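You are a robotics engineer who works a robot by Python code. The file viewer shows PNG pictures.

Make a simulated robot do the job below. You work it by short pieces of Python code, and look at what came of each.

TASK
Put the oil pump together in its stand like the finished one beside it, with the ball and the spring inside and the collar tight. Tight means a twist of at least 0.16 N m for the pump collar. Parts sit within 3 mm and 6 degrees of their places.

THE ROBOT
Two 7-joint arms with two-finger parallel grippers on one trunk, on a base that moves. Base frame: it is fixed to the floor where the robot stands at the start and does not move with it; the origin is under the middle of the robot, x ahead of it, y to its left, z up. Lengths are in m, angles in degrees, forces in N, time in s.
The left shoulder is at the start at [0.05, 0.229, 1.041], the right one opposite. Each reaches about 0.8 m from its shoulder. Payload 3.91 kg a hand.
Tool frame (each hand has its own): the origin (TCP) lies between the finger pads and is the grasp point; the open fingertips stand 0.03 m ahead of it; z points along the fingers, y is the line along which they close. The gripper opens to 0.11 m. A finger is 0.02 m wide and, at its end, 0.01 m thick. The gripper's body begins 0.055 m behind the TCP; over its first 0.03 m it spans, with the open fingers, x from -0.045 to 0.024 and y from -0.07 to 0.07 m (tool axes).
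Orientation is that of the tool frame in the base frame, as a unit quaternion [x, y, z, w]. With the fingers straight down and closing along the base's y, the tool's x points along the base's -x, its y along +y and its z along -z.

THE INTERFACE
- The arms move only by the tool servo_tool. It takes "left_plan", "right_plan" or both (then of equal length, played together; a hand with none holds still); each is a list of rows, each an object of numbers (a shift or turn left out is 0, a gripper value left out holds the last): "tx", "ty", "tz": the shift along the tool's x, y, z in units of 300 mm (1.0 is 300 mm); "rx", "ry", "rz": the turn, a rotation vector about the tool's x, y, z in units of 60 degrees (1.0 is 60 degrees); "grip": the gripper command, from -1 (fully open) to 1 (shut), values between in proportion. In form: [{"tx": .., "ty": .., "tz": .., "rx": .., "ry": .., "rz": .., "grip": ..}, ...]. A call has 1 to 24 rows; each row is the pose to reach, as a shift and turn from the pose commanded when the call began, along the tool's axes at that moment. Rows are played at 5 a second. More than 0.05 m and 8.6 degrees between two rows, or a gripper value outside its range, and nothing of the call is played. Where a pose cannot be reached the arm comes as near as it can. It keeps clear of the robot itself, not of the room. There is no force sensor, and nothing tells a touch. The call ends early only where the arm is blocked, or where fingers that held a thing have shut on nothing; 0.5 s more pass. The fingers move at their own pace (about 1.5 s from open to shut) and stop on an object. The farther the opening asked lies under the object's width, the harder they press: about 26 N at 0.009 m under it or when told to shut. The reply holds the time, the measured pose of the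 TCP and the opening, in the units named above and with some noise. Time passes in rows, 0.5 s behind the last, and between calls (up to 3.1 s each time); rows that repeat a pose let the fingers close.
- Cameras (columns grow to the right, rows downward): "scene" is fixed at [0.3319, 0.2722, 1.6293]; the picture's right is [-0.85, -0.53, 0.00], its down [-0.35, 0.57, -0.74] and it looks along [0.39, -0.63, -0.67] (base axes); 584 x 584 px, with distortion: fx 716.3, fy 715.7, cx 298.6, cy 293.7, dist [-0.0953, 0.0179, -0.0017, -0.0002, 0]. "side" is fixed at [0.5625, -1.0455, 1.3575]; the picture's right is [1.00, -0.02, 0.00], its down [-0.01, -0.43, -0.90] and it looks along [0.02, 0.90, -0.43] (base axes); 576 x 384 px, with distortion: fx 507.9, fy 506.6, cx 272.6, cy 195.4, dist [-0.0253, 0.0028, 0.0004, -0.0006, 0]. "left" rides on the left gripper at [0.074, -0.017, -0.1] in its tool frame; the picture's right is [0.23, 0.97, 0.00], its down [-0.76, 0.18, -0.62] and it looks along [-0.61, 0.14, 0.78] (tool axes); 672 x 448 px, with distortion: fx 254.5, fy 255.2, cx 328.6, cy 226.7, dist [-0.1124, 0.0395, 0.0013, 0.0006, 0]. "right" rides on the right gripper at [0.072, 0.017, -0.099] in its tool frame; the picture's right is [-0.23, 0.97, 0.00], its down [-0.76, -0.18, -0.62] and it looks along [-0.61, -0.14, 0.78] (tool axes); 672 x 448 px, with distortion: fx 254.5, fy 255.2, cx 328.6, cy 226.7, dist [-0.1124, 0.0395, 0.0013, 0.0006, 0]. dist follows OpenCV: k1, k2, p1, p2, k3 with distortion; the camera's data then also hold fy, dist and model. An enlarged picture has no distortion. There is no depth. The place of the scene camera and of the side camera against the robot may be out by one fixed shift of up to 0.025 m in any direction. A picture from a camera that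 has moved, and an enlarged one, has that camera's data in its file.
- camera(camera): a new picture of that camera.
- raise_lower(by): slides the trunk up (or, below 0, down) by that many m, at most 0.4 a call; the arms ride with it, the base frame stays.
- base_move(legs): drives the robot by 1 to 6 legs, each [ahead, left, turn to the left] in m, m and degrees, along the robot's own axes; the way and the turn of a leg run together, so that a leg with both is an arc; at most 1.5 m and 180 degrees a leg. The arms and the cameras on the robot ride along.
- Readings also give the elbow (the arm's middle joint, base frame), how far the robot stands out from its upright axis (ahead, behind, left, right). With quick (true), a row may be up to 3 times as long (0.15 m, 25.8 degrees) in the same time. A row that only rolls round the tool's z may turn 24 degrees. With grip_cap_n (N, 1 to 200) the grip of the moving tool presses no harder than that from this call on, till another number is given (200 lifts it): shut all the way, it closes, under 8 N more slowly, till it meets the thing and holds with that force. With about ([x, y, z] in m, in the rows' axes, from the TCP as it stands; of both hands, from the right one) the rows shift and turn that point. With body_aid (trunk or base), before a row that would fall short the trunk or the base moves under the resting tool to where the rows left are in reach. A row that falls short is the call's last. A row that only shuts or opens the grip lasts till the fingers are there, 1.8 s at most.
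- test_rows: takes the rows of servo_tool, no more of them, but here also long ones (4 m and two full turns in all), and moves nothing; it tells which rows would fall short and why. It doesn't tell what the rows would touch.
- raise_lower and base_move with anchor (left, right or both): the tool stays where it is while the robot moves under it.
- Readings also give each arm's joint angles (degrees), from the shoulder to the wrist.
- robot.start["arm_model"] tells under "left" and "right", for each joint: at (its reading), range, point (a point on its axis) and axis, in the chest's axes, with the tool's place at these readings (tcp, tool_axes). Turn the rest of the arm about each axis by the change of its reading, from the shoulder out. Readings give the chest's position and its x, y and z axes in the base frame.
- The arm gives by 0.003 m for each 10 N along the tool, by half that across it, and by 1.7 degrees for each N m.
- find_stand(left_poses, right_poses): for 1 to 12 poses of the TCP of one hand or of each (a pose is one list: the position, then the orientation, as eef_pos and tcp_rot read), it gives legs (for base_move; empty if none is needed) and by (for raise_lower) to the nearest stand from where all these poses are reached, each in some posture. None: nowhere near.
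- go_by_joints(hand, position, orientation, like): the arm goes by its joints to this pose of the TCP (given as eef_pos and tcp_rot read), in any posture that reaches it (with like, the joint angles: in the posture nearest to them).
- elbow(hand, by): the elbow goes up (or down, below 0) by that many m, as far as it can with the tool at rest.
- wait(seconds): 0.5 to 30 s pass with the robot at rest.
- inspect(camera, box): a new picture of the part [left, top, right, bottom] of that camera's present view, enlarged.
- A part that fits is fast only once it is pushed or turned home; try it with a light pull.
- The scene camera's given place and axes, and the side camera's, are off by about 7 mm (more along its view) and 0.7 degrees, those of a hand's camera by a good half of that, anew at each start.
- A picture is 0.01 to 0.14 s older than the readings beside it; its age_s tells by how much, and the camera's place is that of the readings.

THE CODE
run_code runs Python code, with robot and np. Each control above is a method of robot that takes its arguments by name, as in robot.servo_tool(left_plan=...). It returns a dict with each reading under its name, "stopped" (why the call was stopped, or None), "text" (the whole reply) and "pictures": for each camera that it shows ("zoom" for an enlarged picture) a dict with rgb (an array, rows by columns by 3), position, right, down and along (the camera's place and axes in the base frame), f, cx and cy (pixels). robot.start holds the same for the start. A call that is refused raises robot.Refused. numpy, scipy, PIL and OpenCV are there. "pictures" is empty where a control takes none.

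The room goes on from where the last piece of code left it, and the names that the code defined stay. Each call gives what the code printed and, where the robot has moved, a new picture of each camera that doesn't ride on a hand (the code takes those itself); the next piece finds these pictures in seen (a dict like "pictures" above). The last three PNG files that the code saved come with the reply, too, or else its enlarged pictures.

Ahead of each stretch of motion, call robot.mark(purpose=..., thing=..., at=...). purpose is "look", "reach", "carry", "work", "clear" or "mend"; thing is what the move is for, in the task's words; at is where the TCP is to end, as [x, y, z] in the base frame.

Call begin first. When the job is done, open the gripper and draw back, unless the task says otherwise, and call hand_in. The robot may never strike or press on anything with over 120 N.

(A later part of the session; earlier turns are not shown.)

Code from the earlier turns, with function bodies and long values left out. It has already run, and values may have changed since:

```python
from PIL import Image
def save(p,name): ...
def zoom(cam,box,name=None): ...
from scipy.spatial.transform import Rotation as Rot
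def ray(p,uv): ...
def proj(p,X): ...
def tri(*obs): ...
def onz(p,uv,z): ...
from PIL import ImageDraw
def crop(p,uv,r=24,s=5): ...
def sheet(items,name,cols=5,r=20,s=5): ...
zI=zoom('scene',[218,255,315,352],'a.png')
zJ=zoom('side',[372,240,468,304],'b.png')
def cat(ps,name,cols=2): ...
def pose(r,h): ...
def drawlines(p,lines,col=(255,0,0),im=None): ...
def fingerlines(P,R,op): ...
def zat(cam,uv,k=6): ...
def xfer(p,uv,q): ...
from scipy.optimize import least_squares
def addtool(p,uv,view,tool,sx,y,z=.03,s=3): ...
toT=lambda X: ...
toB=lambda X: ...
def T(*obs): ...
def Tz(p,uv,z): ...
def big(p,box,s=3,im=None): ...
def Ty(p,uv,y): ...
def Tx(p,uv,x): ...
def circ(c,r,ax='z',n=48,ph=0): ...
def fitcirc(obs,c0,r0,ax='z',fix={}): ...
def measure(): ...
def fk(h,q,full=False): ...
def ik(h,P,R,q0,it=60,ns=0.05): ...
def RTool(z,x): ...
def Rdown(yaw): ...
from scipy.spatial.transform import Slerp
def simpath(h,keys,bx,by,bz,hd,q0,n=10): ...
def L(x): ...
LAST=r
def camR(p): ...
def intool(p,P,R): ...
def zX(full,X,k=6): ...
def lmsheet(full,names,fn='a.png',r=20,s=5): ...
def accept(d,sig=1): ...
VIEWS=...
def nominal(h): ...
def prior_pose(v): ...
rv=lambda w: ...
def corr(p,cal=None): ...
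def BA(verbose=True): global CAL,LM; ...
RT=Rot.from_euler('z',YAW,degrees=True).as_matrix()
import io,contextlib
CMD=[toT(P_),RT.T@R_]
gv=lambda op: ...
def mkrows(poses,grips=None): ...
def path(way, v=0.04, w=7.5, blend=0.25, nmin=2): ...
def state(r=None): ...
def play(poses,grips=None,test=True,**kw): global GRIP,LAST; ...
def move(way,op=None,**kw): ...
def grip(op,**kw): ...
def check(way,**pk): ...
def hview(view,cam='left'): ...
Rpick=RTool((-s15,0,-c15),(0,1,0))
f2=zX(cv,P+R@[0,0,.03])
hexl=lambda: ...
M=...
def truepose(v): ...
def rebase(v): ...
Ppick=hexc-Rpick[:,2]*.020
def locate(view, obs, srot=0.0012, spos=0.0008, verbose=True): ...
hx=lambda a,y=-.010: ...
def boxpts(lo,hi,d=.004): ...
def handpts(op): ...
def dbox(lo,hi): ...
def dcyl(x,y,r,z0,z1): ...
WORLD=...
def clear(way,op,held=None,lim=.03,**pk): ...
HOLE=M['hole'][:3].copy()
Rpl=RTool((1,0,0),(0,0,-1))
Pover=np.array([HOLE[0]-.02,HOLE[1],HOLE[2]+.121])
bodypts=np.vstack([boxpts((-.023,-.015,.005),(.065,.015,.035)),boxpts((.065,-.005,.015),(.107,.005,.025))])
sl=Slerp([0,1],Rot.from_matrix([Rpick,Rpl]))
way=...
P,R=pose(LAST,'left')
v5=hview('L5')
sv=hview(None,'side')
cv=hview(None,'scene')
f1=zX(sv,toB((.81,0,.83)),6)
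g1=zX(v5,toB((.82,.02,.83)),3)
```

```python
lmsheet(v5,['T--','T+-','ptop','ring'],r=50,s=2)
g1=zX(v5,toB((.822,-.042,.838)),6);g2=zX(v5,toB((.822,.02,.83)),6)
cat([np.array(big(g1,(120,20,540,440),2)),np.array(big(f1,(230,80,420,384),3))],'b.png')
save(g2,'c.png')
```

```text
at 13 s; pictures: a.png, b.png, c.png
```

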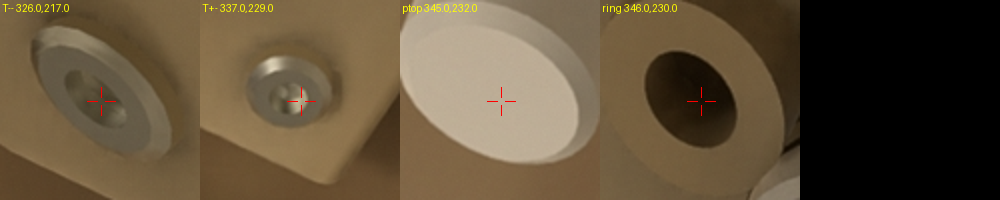

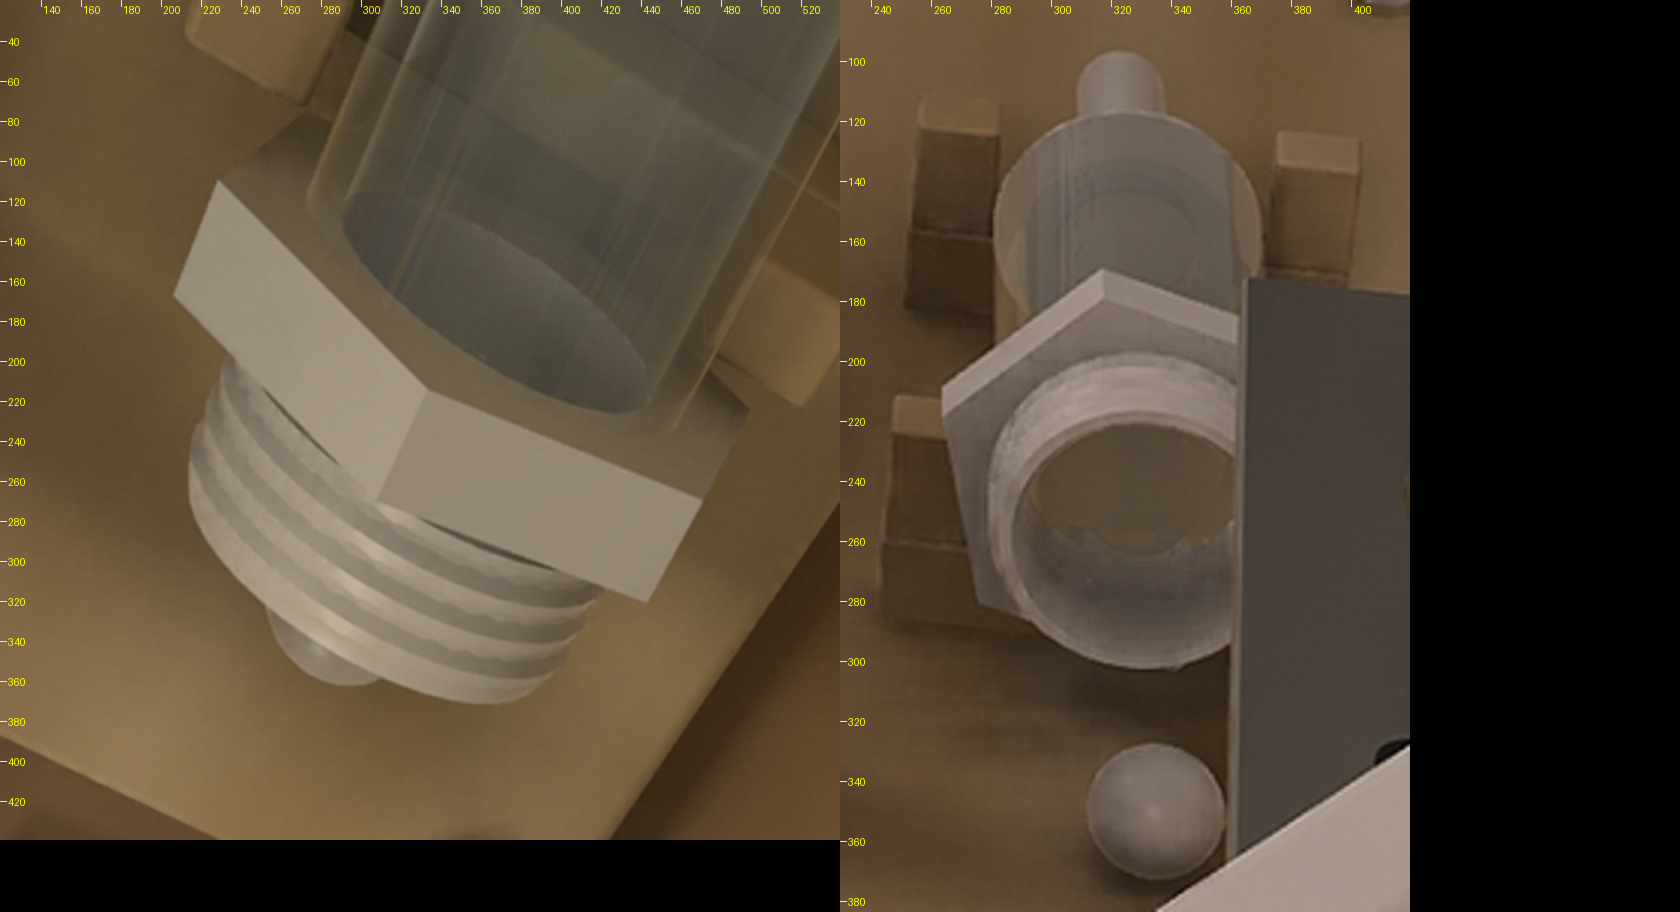

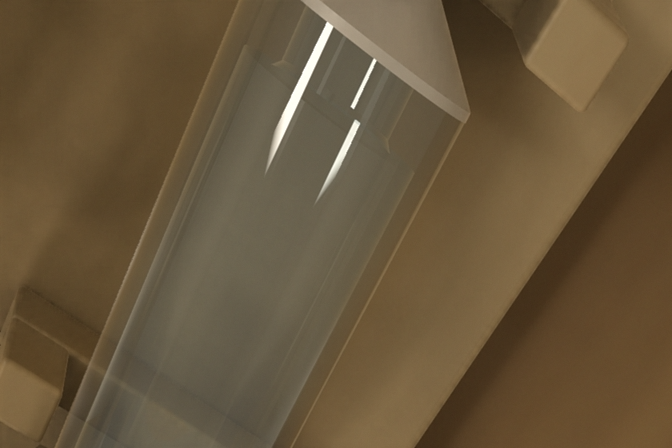

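```python
accept({'T--':(95,98),'T+-':(289,99),'ptop':(490,94),'ring':(691,99)},1.3)
BA(False)
P,R=truepose('L5');print(P,(P-CMD[0])*1000,np.degrees(Rot.from_matrix(R@Rpick.T).as_rotvec()))
print('ball',proj(corr(f1),LM['ball']),'seen',(335,350))
def circres(p,U,pts):
    q=proj(corr(p),pts);r=[]
    for u in np.array(U,float):
        i=np.argmin(np.linalg.norm((q[:-1]+q[1:])/2-u,axis=1));t=q[i+1]-q[i];t/=np.linalg.norm(t);w=u-q[i];r.append(t[0]*w[1]-t[1]*w[0])
    return r
# body frame: origin at the hexagon's underside, z toward the mouth, corners at 0,60,.. degrees (flats face +-y)
hc=lambda a,z=0: np.array([.0219*np.cos(np.radians(a)),.0219*np.sin(np.radians(a)),z])
def fitbody(P0,R0_,pts,circs):
    def res(x):
        P=P0+x[:3]/1000;R=rv(x[3:]/100)@R0_;r=[]
        for X,p,uv in pts: r+=list(proj(corr(p),toB(P+R@X))[0]-uv)
        for z,rad,p,U in circs: r+=circres(p,U,circ(P+R[:,2]*z,rad,(R[:,0],R[:,1]),360))
        return np.array(r)
    s=least_squares(res,np.zeros(6));print('res',s.fun.round(1));return P0+s.x[:3]/1000,rv(s.x[3:]/100)@R0_
Rb0=RTool((0,-1,0),(0,0,1))   # x = top corner, y = z cross x
print(Rb0[:,1])
Pb,Rb=fitbody(np.array([.822,-.035,.835]),Rb0,[(hc(0),g1,(333,214)),(hc(0,.008),g1,(307,270)),(hc(60),g1,(228.5,109)),(hc(60,.008),g1,(206,167)),(hc(-60),g1,(470.5,269)),(hc(-60,.008),g1,(443,321)),(hc(-120),g1,(494,224)),
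 (hc(0),f1,(317.5,168.7)),(hc(0,.008),f1,(317.3,179.3)),(hc(60),f1,(263.7,208)),(hc(60,.008),f1,(263.5,219)),(hc(120,.008),f1,(275.5,280.5))],[(-.107,.005,f1,[(323,96.5),(308.5,110),(338,112)]),(-.0625,.0152,f1,[(325,116),(280.5,157),(370,160)])])
print(Pb,Rb,sep='\n')
```

```text
[ 0.8279 -0.0281  0.9616] [ 0.8062 -0.1051  0.0183] [-14.8866 -19.4304  19.0395]
ball [[334.4319 350.1244]] seen (335, 350)
[-1.  0.  0.]
res [ 0.5  0.3  0.7 -0.4 -0.   0.4  0.1 -0.6  0.5  1.1  0.1 -0.3  0.3  0.5 -1.4  0.9 -0.9 -0.  -0.9  0.6 -0.8 -0.5 -0.9 -0.2 -0.1  0.3  0.7  0.1 -0.9
 -0.4]
[ 0.8223 -0.0328  0.8357]
[[-0.2551 -0.9667  0.0226]
 [ 0.1245 -0.056  -0.9906]
 [ 0.9589 -0.2499  0.1347]]
at 13 s; pictures: none, as the robot has not moved
```

```python
rebase('L5')
Rpick=RTool(-Rb[:,0],-Rb[:,2]);GZ=.016;GX=.0085
Ppick=Pb+Rb[:,2]*GX-Rpick[:,2]*GZ
way=[(Ppick-Rpick[:,2]*.05,Rpick),(Ppick,Rpick)]
clear(way,.048,v=.02,w=6);check(way,v=.02,w=6)
```

```text
{'fing-piston': (5.7, 1.0), 'fing-cradle': (2.1, 0.95), 'fing-spring': (24.4, 0.79), 'fing-tray': (4.6, 1.0), 'palm-piston': (5.3, 1.0), 'fing-ball': (22.2, 1.0), 'fing-table': (15.6, 1.0), 'palm-spring': (28.1, 1.0)}
8 rows: every row is in reach
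at 13 s; pictures: scene, side
```

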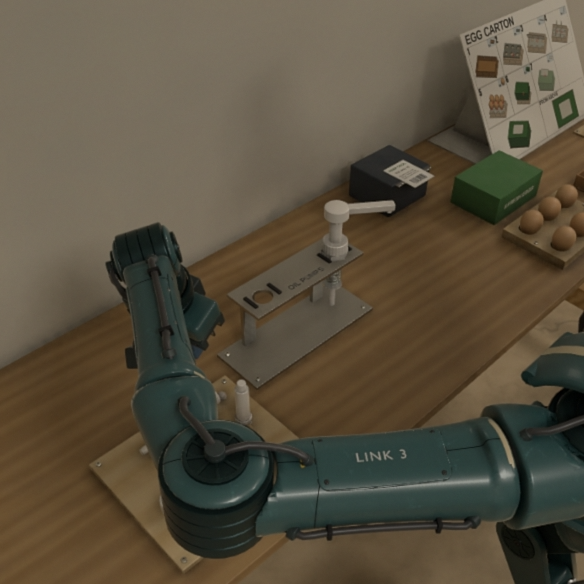

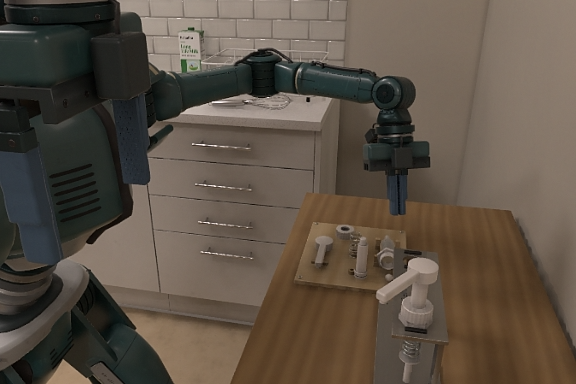

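```python
robot.mark(purpose='mend',thing='pump body',at=L(toB(Ppick)))
move(way,op=.048,v=.014,w=5,grip_cap_n=200)
v6=hview('L6');g1=zX(v6,toB(Pb),4)
sv=hview(None,'side');f1=zX(sv,toB(Pb))
bl=lambda P,R:[toB(np.array([P+R@hc(a,z) for a in range(0,361,60)])) for z in(0,.008)]
cat([drawlines(corr(g1),bl(Pb,Rb)),f1],'a.png')
```

```text
t 15.8 stop None TCP [ 0.818  -0.0387  0.8514] err mm [-0.5  0.5 -0.8] deg [-0.2   0.13 -0.12] open 0.0481 q [84.2, 57.7, -99.7, 94.9, 81.8, -59.7, -47.9] elbow [0.53 0.15 1.11] chest z 1.1323
at 16 s; pictures: scene, side, a.png
```

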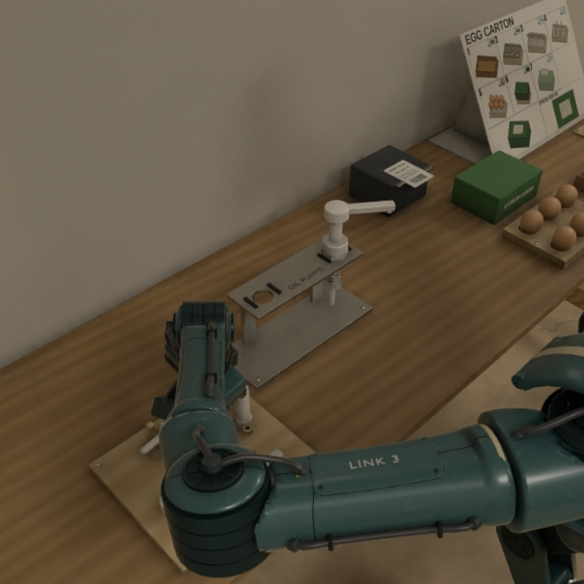

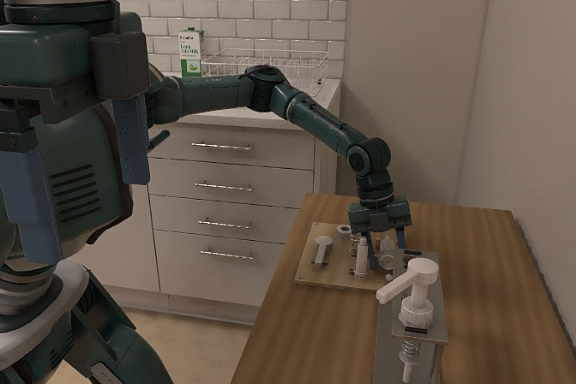

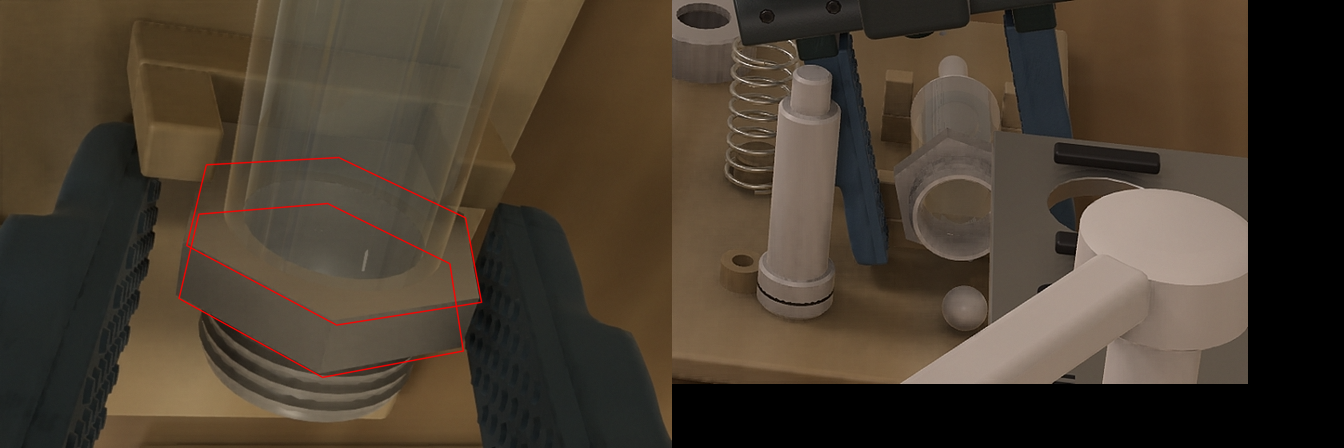

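```python
grip(0)
v7=hview('L7');ga=zoom('left',[240,60,480,220]);gb=zoom('left',[252,130,420,242])
robot.mark(purpose='mend',thing='pump body',at=L(toB(Ppick+[0,0,.01])))
move([(Ppick+[0,0,.010],Rpick)],v=.005)
v8=hview('L8');gc=zoom('left',[240,60,480,220]);gd=zoom('left',[252,130,420,242])
sv=hview(None,'side');f2=zX(sv,toB(Pb))
cat([ga,gb,gc,gd,f1,f2],'a.png')
```

```text
t 16.7 stop None TCP [ 0.8179 -0.0387  0.8514] err mm [-0.6  0.5 -0.8] deg [-0.2   0.13 -0.12] open 0.0376 q [84.2, 57.7, -99.7, 95.0, 81.7, -59.7, -47.9] elbow [0.53 0.15 1.11] chest z 1.1323
t 17.9 stop None TCP [ 0.8176 -0.0402  0.8636] err mm [-0.8 -1.   1.4] deg [-0.2   0.13 -0.12] open 0.0376 q [85.1, 58.0, -99.0, 95.6, 82.3, -61.1, -47.8] elbow [0.53 0.15 1.11] chest z 1.1323
at 18 s; pictures: scene, side, a.png
```

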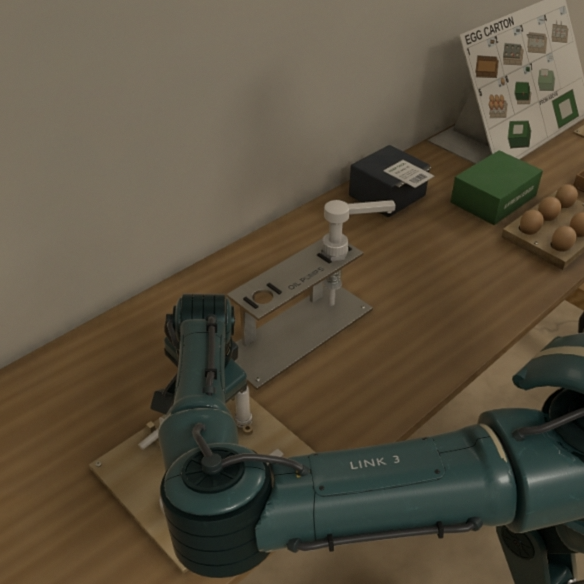

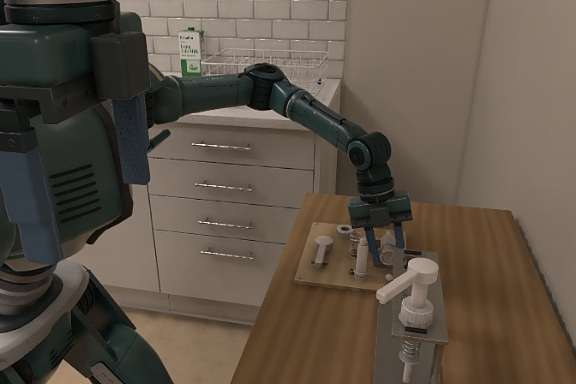

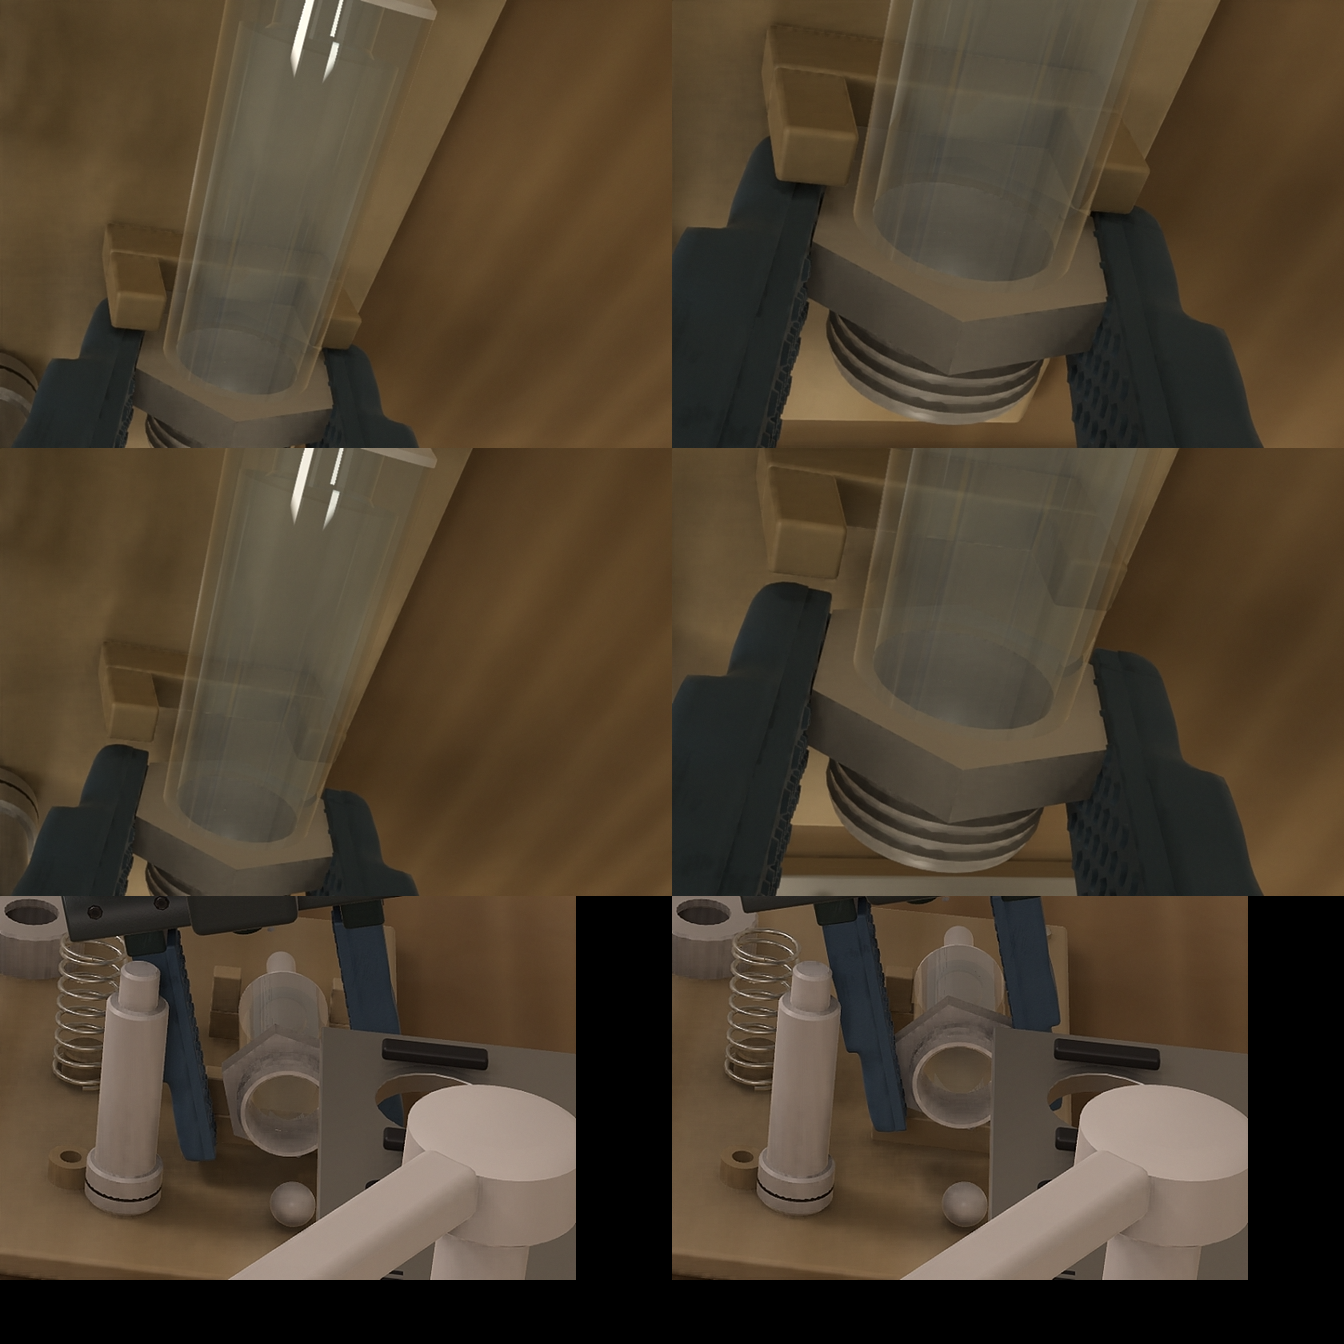

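```python
with contextlib.redirect_stdout(io.StringIO()): M=measure()
HOLE=M['hole'][:3].copy();print(HOLE)
Pover=np.array([HOLE[0]-GZ,HOLE[1],HOLE[2]+.107+GX+.012])
bodypts=np.vstack([boxpts((-.023,-.015,-.015),(.065,.015,.015)),boxpts((.065,-.005,-.005),(.107,.005,.005))])+[GX,0,GZ]
sl=Slerp([0,1],Rot.from_matrix([Rpick,Rpl]))
way=[(Ppick+[0,0,.085],Rpick),(np.array([.828,-.07,1.03]),sl(.5).as_matrix()),(Pover+[0,.012,.02],sl(.97).as_matrix()),(Pover,Rpl)]
clear(way,.038,bodypts,v=.018,w=7);check(way,v=.018,w=7)
robot.mark(purpose='carry',thing='pump body',at=L(toB(Pover-[0,0,.113])))
ps=path(way,v=.018,w=7)
play(ps,[1.]*len(ps))
v9=hview('L9');save(v9,'a.png')
sv=hview(None,'side');cv=hview(None,'scene');P,R=prior_pose(VIEWS['L9'])
f1=zX(sv,P+R@[.06,0,.02],3.5);f2=zX(cv,P+R@[.06,0,.02],4.5)
cat([f1,f2],'b.png')
```

```text
[ 0.8566 -0.1803  0.9249]
{'fing-table': (29.0, 0.02), 'fing-tray': (18.0, 0.02), 'fing-piston': (7.8, 0.02), 'fing-spring': (29.5, 0.02), 'fing-ball': (20.7, 0.02), 'fing-cradle': (4.6, 0.02), 'palm-piston': (16.7, 0.02), 'held-table': (23.0, 0.02), 'held-tray': (12.0, 0.02), 'held-piston': (23.4, 0.02), 'held-ball': (14.1, 0.02), 'held-cradle': (-2.8, 0.02), 'held-cradle2': (-2.1, 0.02), 'held-plate': (11.7, 1.0), 'held-bar': (16.4, 0.98), 'held-bar2': (16.2, 1.0)}
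22 rows: every row is in reach
t 22.6 stop None TCP [ 0.8402 -0.1811  1.0538] err mm [-0.4 -0.8  1.4] deg [ 0.   -0.   -0.03] open 0.0376 q [63.2, 45.1, -76.5, 123.7, -17.6, -76.0, 84.6] elbow [0.56 0.1  1.03] chest z 1.1328
at 23 s; pictures: scene, side, a.png, b.png
```

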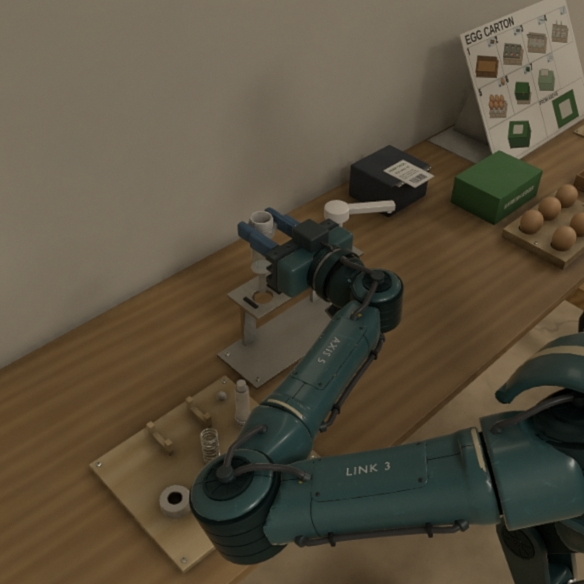

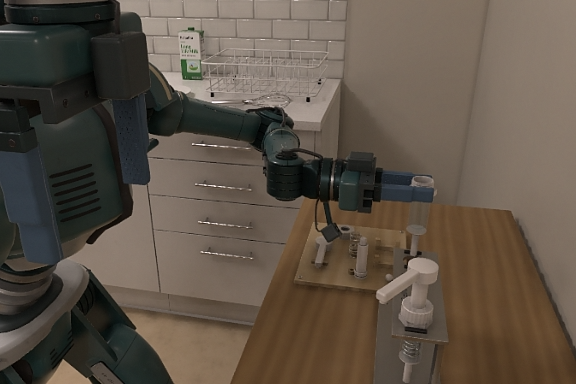

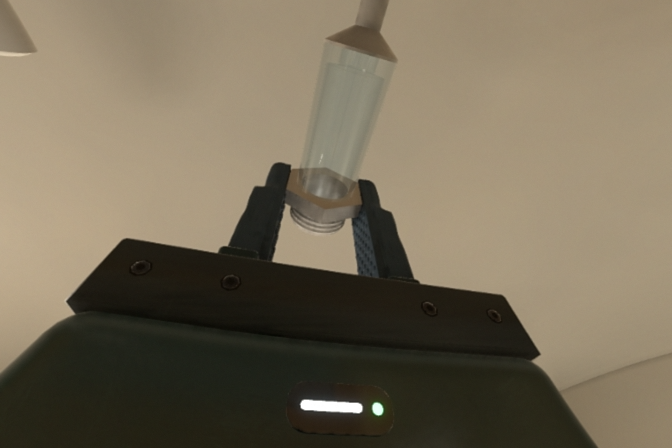

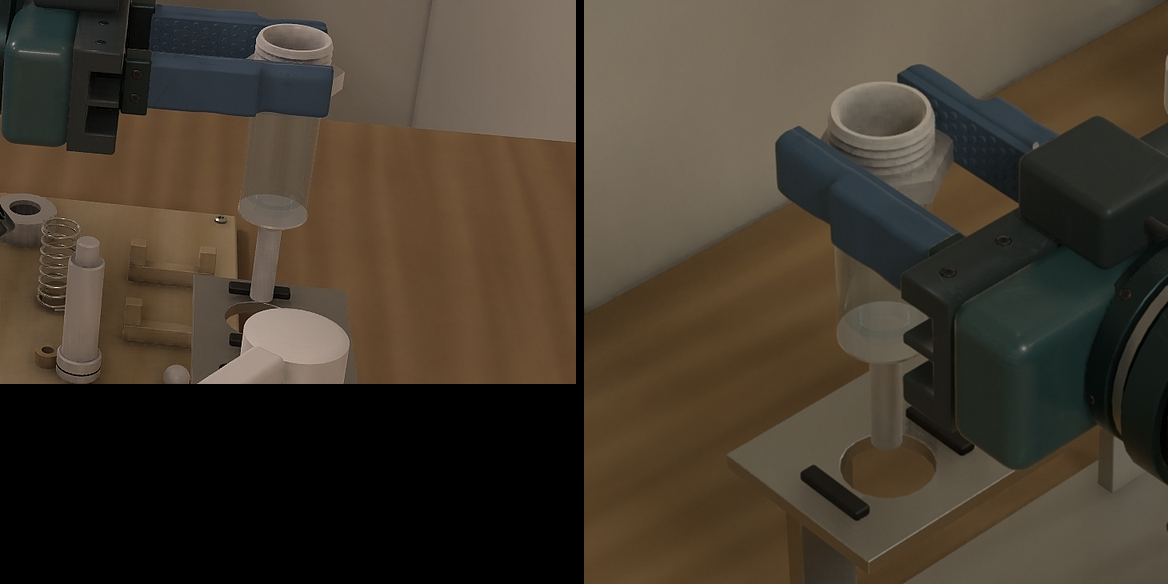

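```python
from scipy.ndimage import map_coordinates,gaussian_filter
Pb=CMD[0]+CMD[1]@[GX,0,GZ];Rb=np.eye(3)
s1=zX(sv,toB(Pb+[0,0,.0]));s2=zX(sv,toB(Pb-[0,0,.085]));c1=zX(cv,toB(Pb-[0,0,.045]));g1=zX(v9,toB(Pb))
def bodyl(P,R): return bl(P,R)+[circ(P+R[:,2]*z,r,(R[:,0],R[:,1])) for z,r in[(.0222,.0147),(-.0625,.0152),(-.107,.005)]]
cat([np.array(big(s1,(200,90,360,190),4)),np.array(big(c1,(190,70,350,190),4)),np.array(big(s2,(200,80,360,290),4)),np.array(big(c1,(200,350,360,560),4))],'a.png')
cat([drawlines(corr(p),bodyl(Pb,Rb)) for p in(s1,s2,c1,g1)],'b.png')
```

```text
at 23 s; pictures: a.png, b.png
```

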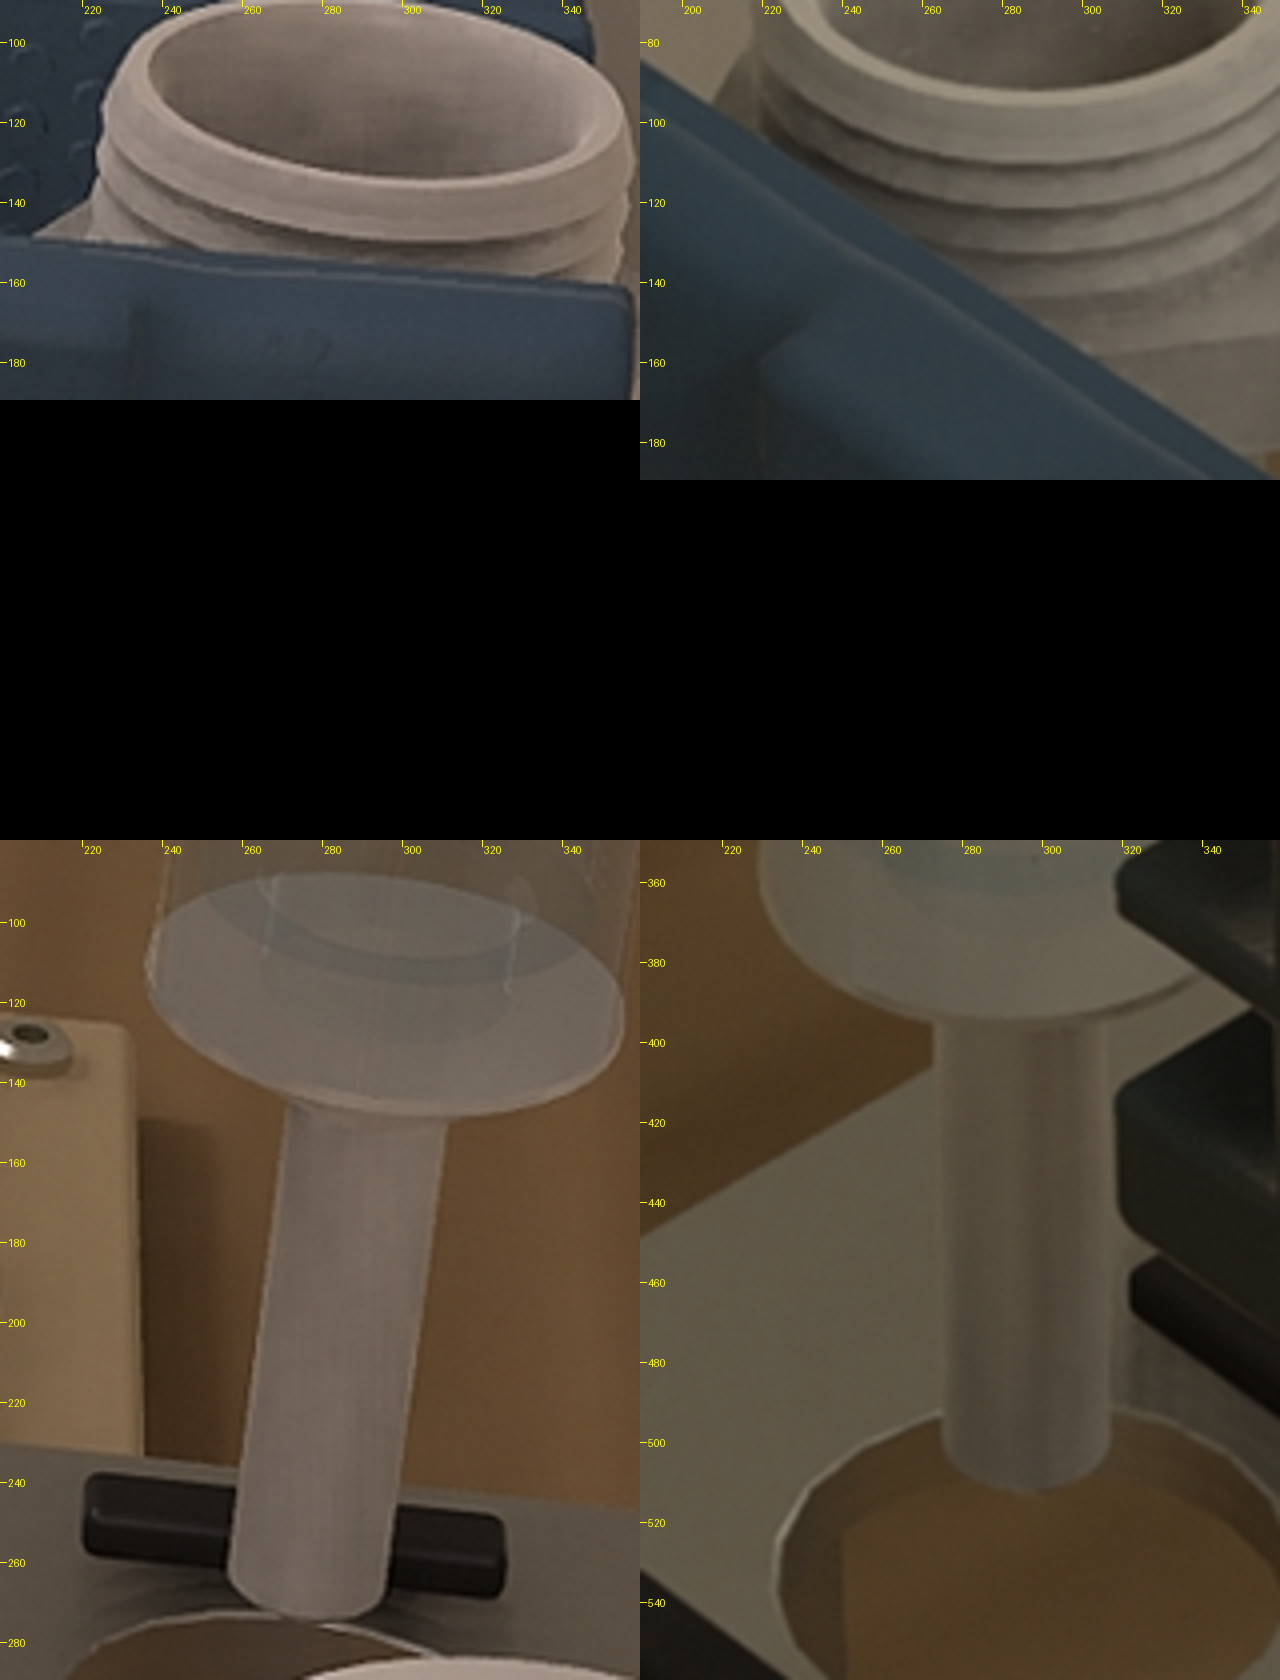

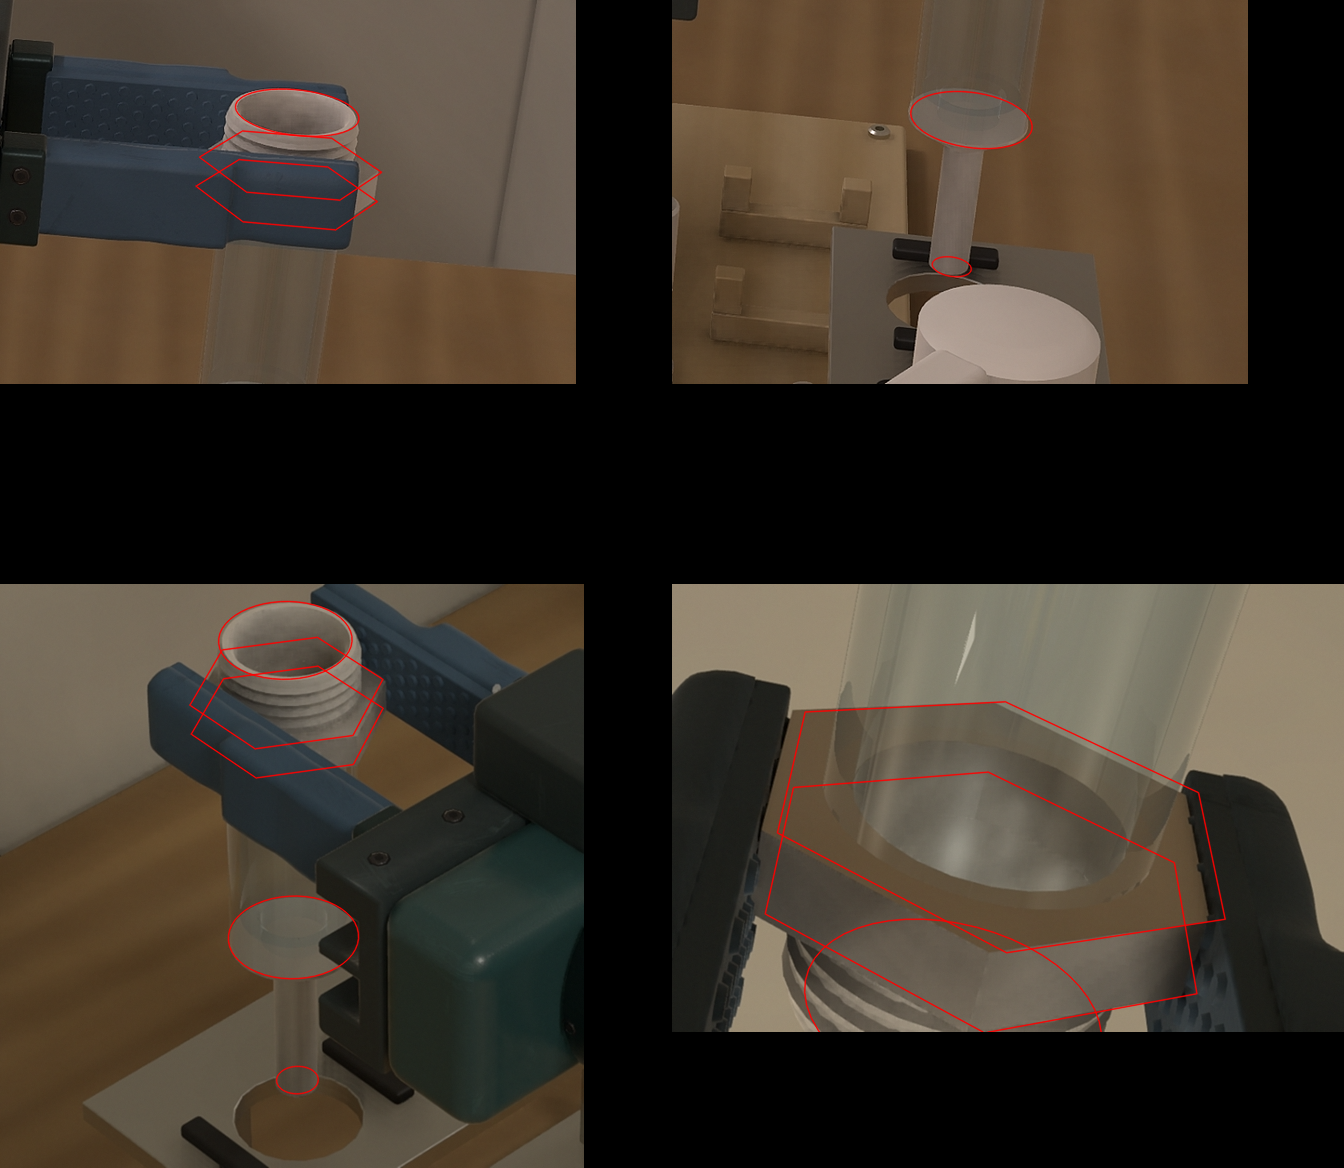

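```python
def featpts(P,R,f,dr=0):
    # returns 3D points (bench axes) and tangents on the outline feature of a turned part
    kind,p,rad=f[:3];rad=rad+dr;c=R.T@(toT(corr(p)['position'])-P);a0=np.arctan2(c[1],c[0])
    if kind=='arc':
        z,aa,ab=f[3:6];a=a0+np.radians(np.linspace(aa,ab,max(4,int(abs(ab-aa)/7))))
        X=np.stack([rad*np.cos(a),rad*np.sin(a),0*a+z],1);Tn=np.stack([-np.sin(a),np.cos(a),0*a],1)
    else:
        z0,z1,sides=f[3:6];X=[]
        for s in sides:
            a=a0+s*np.arccos(rad/np.hypot(c[0],c[1]))
            X+=[(rad*np.cos(a),rad*np.sin(a),z) for z in np.linspace(z0,z1,max(4,int(abs(z1-z0)/.0015)))]
        X=np.array(X);Tn=np.tile([0,0,1.],(len(X),1))
    return X@R.T+P,Tn@R.T
def edgefit(P0,R0_,feats,rng=(6,4,2.5),tilt=3.,sdr=.3,sz=3.,fn=None,pad=40,sc=2):
    ims={id(f[1]):gaussian_filter(np.asarray(f[1]['rgb'],float),(.8,.8,0)) for f in feats}
    rads=sorted(set(f[2] for f in feats));x=np.zeros(5+len(rads))
    def model(x):
        P=P0+x[:3]/1000;R=rv(np.radians([x[3],x[4],0]))@R0_;out=[]
        for f in feats:
            X,Tn=featpts(P,R,f,x[5+rads.index(f[2])]/1000);q=corr(f[1]);u=proj(q,toB(X));t=proj(q,toB(X+Tn*1e-4))-u;t/=np.linalg.norm(t,axis=1)[:,None]
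            out.append((u,np.stack([-t[:,1],t[:,0]],1)))
        return P,R,out
    for g in rng:
        _,_,out=model(x);E=[];s=np.arange(-g,g+.01,.2)
        for f,(u,n) in zip(feats,out):
            pts=u[:,None]+n[:,None]*s[None,:,None];im=ims[id(f[1])]
            samp=lambda q: np.stack([map_coordinates(im[...,c],[q[...,1],q[...,0]],order=1,mode='nearest') for c in range(3)],-1)
            G=np.linalg.norm(samp(pts+n[:,None]*.8)-samp(pts-n[:,None]*.8),axis=-1)*np.exp(-.5*(s/(1.5*g))**2)
            E.append((u+n*s[G.argmax(1)][:,None],n,np.clip(G.max(1)/8,0,1)))
        def res(x):
            _,_,o=model(x);return np.concatenate([w*((u-e)*n).sum(1) for (u,_),(e,n,w) in zip(o,E)]+[x[3:5]/tilt,x[5:]/sdr,[x[2]/sz]])
        x=least_squares(res,x,loss='soft_l1',f_scale=.7).x
    P,R,out=model(x)
    print('fit',P.round(5),'axis',R[:,2].round(4),'dr',dict(zip(rads,x[5:].round(2).tolist())),'rms',[round(float(np.median(np.abs(((u-e)*n).sum(1)))),2) for (u,_),(e,n,w) in zip(out,E)])
    if fn:
        tiles=[]
        for k in ims:
            U=np.vstack([u for f,(u,n) in zip(feats,out) if id(f[1])==k]);p=[f[1] for f in feats if id(f[1])==k][0]
            box=[int(max(0,U[:,0].min()-pad)),int(max(0,U[:,1].min()-pad)),int(min(p['rgb'].shape[1],U[:,0].max()+pad)),int(min(p['rgb'].shape[0],U[:,1].max()+pad))]
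            im=big(p,box,sc);d=ImageDraw.Draw(im)
            for u in U: a=(u-box[:2]+.5)*sc;d.ellipse([a[0]-1,a[1]-1,a[0]+1,a[1]+1],fill=(255,0,0))
            tiles.append(np.array(im))
        H=max(t.shape[0] for t in tiles);Image.fromarray(np.hstack([np.pad(t,((0,H-t.shape[0]),(0,4),(0,0))) for t in tiles])).save(fn)
    return P,R
F=[('cyl',s2,.005,-.104,-.08,(1,-1)),('cyl',c1,.005,-.104,-.08,(-1,)),('arc',s2,.005,-.107,-80,80),('arc',c1,.005,-.107,-90,90),('arc',s2,.0152,-.0625,-85,85),('arc',c1,.0152,-.0625,-85,-25),
   ('arc',s1,.0134,.0222,-80,70),('arc',c1,.0134,.0222,-70,80),('arc',s1,.0147,.0222,120,240),('arc',c1,.0147,.0222,120,240)]
Pb,Rb=edgefit(Pb+[-.0005,-.0005,0],np.eye(3),F,rng=(4,3,2),fn='a.png')
print('off at hex',(Pb-HOLE)*1000,'at cone',(Pb-Rb[:,2]*.0625-HOLE)*1000)
Ph,_=edgefit(HOLE,np.eye(3),[('arc',zI,.0157,0,-180,180),('arc',zJ,.0157,0,-170,-60)],rng=(3,2),tilt=.01,sz=.01,fn='b.png')
print([Tz(zI,uv,HOLE[2]+.004) for uv in[(170,249),(244,303),(292,176),(367,229)]])
```

```text
fit [ 0.8557 -0.1805  1.0438] axis [-0.0011 -0.0082  1.    ] dr {0.005: -0.0, 0.0134: -0.16, 0.0147: 0.27, 0.0152: 0.1} rms [0.34, 0.67, 0.42, 0.42, 0.4, 0.22, 0.19, 0.18, 0.17, 0.03]
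off at hex [ -0.9359  -0.1571 118.9062] at cone [-0.8658  0.3559 56.4084]
fit [ 0.8564 -0.1802  0.9249] axis [ 0. -0.  1.] dr {0.0157: -0.17} rms [0.17, 0.44]
[array([ 0.8695, -0.1603,  0.9289]), array([ 0.8429, -0.1606,  0.9289]), array([ 0.8695, -0.1997,  0.9289]), array([ 0.8425, -0.1999,  0.9289])]
at 23 s; pictures: a.png, b.png
```

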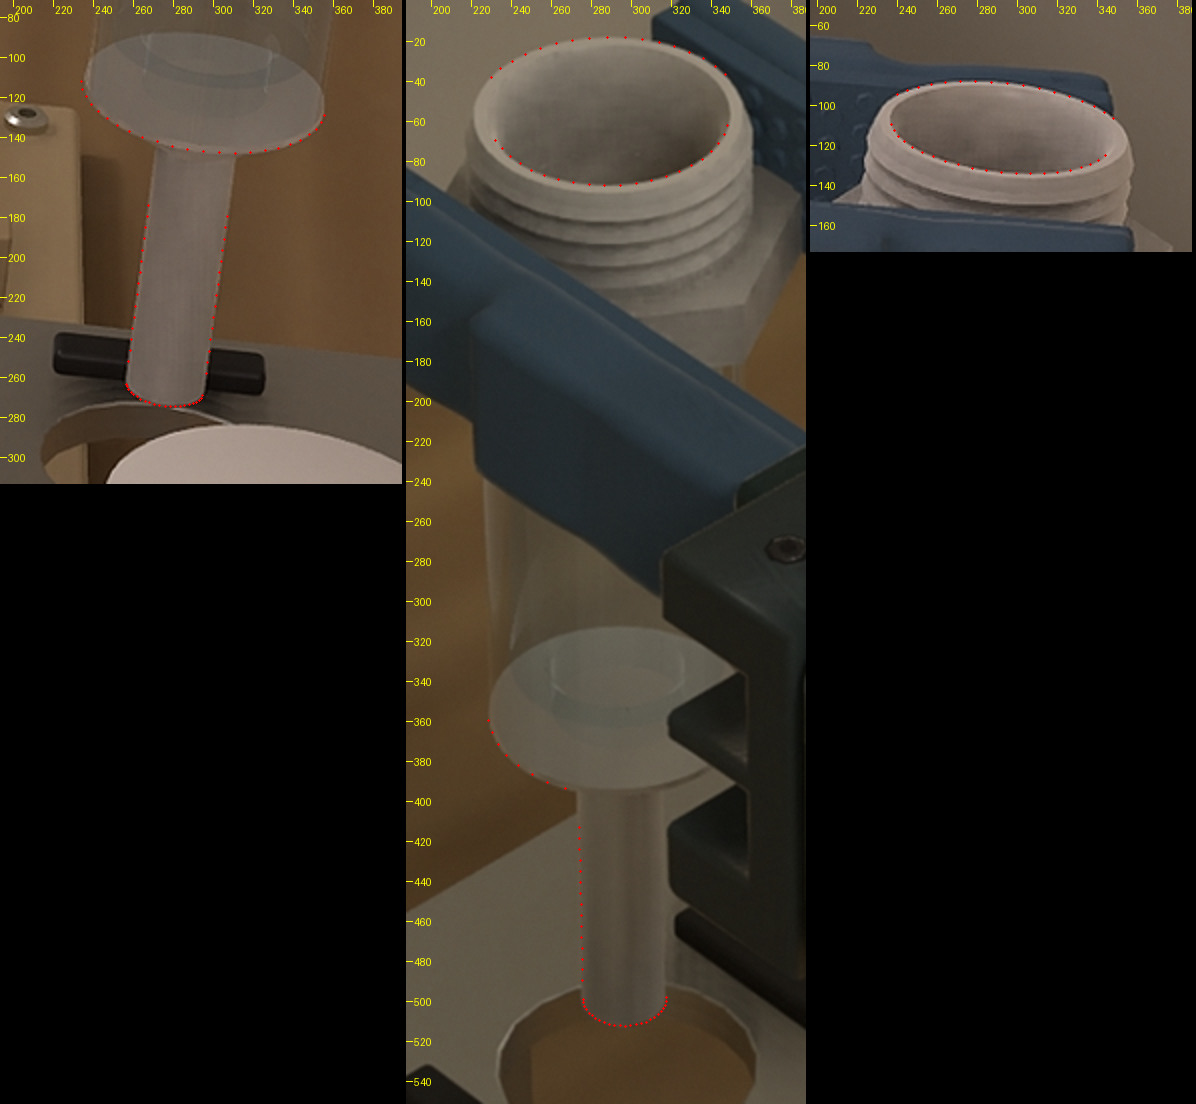

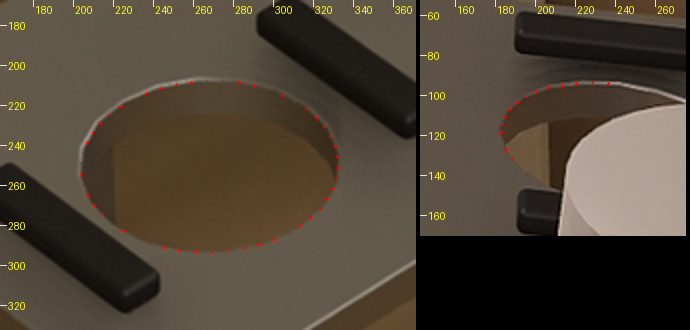

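```python
HOLE=np.array([.8564,-.1802,.9249])
def toolfor(Po,ax,Pt,yaw=0):
    w=np.cross(ax,[0,0,1.]);Q=Rot.from_euler('z',yaw,degrees=True).as_matrix()@rv(w)
    return np.array(Pt)+Q@(CMD[0]-Po),Q@CMD[1]
way=[toolfor(Pb,Rb[:,2],HOLE+[0,0,.09]),toolfor(Pb,Rb[:,2],HOLE+[0,0,.0066])]
clear(way,.038)
robot.mark(purpose='carry',thing='pump body',at=L(toB(way[-1][0])))
move(way,op=0,v=.011)
sv=hview(None,'side');cv=hview(None,'scene');v10=hview('L10')
s1=zX(sv,toB(HOLE+[0,0,.01]));c1=zX(cv,toB(HOLE-[0,0,.02]))
cat([s1,c1],'b.png');save(v10,'c.png')
F=[('arc',s1,.01325,.0222,-80,70),('arc',c1,.01325,.0222,-70,80),('arc',s1,.015,.0222,120,240),('arc',c1,.015,.0222,120,240)]
Pb,Rb=edgefit(HOLE+[0,0,.0066],np.eye(3),F,rng=(4,3,2),tilt=.01,sdr=.05,fn='a.png');print((Pb-HOLE)*1000)
```

```text
{'fing-plate': (3.6, 1.0), 'fing-bar': (0.7, 1.0), 'fing-bar2': (1.1, 1.0)}
t 25.3 stop None TCP [ 0.8405 -0.1788  0.9402] err mm [-0.9  1.2  0.1] deg [-0.19  0.02  0.13] open 0.0376 q [52.0, 43.1, -83.1, 113.7, -35.2, -71.4, 97.6] elbow [0.54 0.09 0.98] chest z 1.1328
fit [ 0.8562 -0.1797  0.9309] axis [-0.  0.  1.] dr {0.01325: 0.0, 0.015: -0.01} rms [0.21, 0.18, 0.01, 0.03]
[-0.2351  0.5473  5.97  ]
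at 25 s; pictures: scene, side, b.png, c.png, a.png
```

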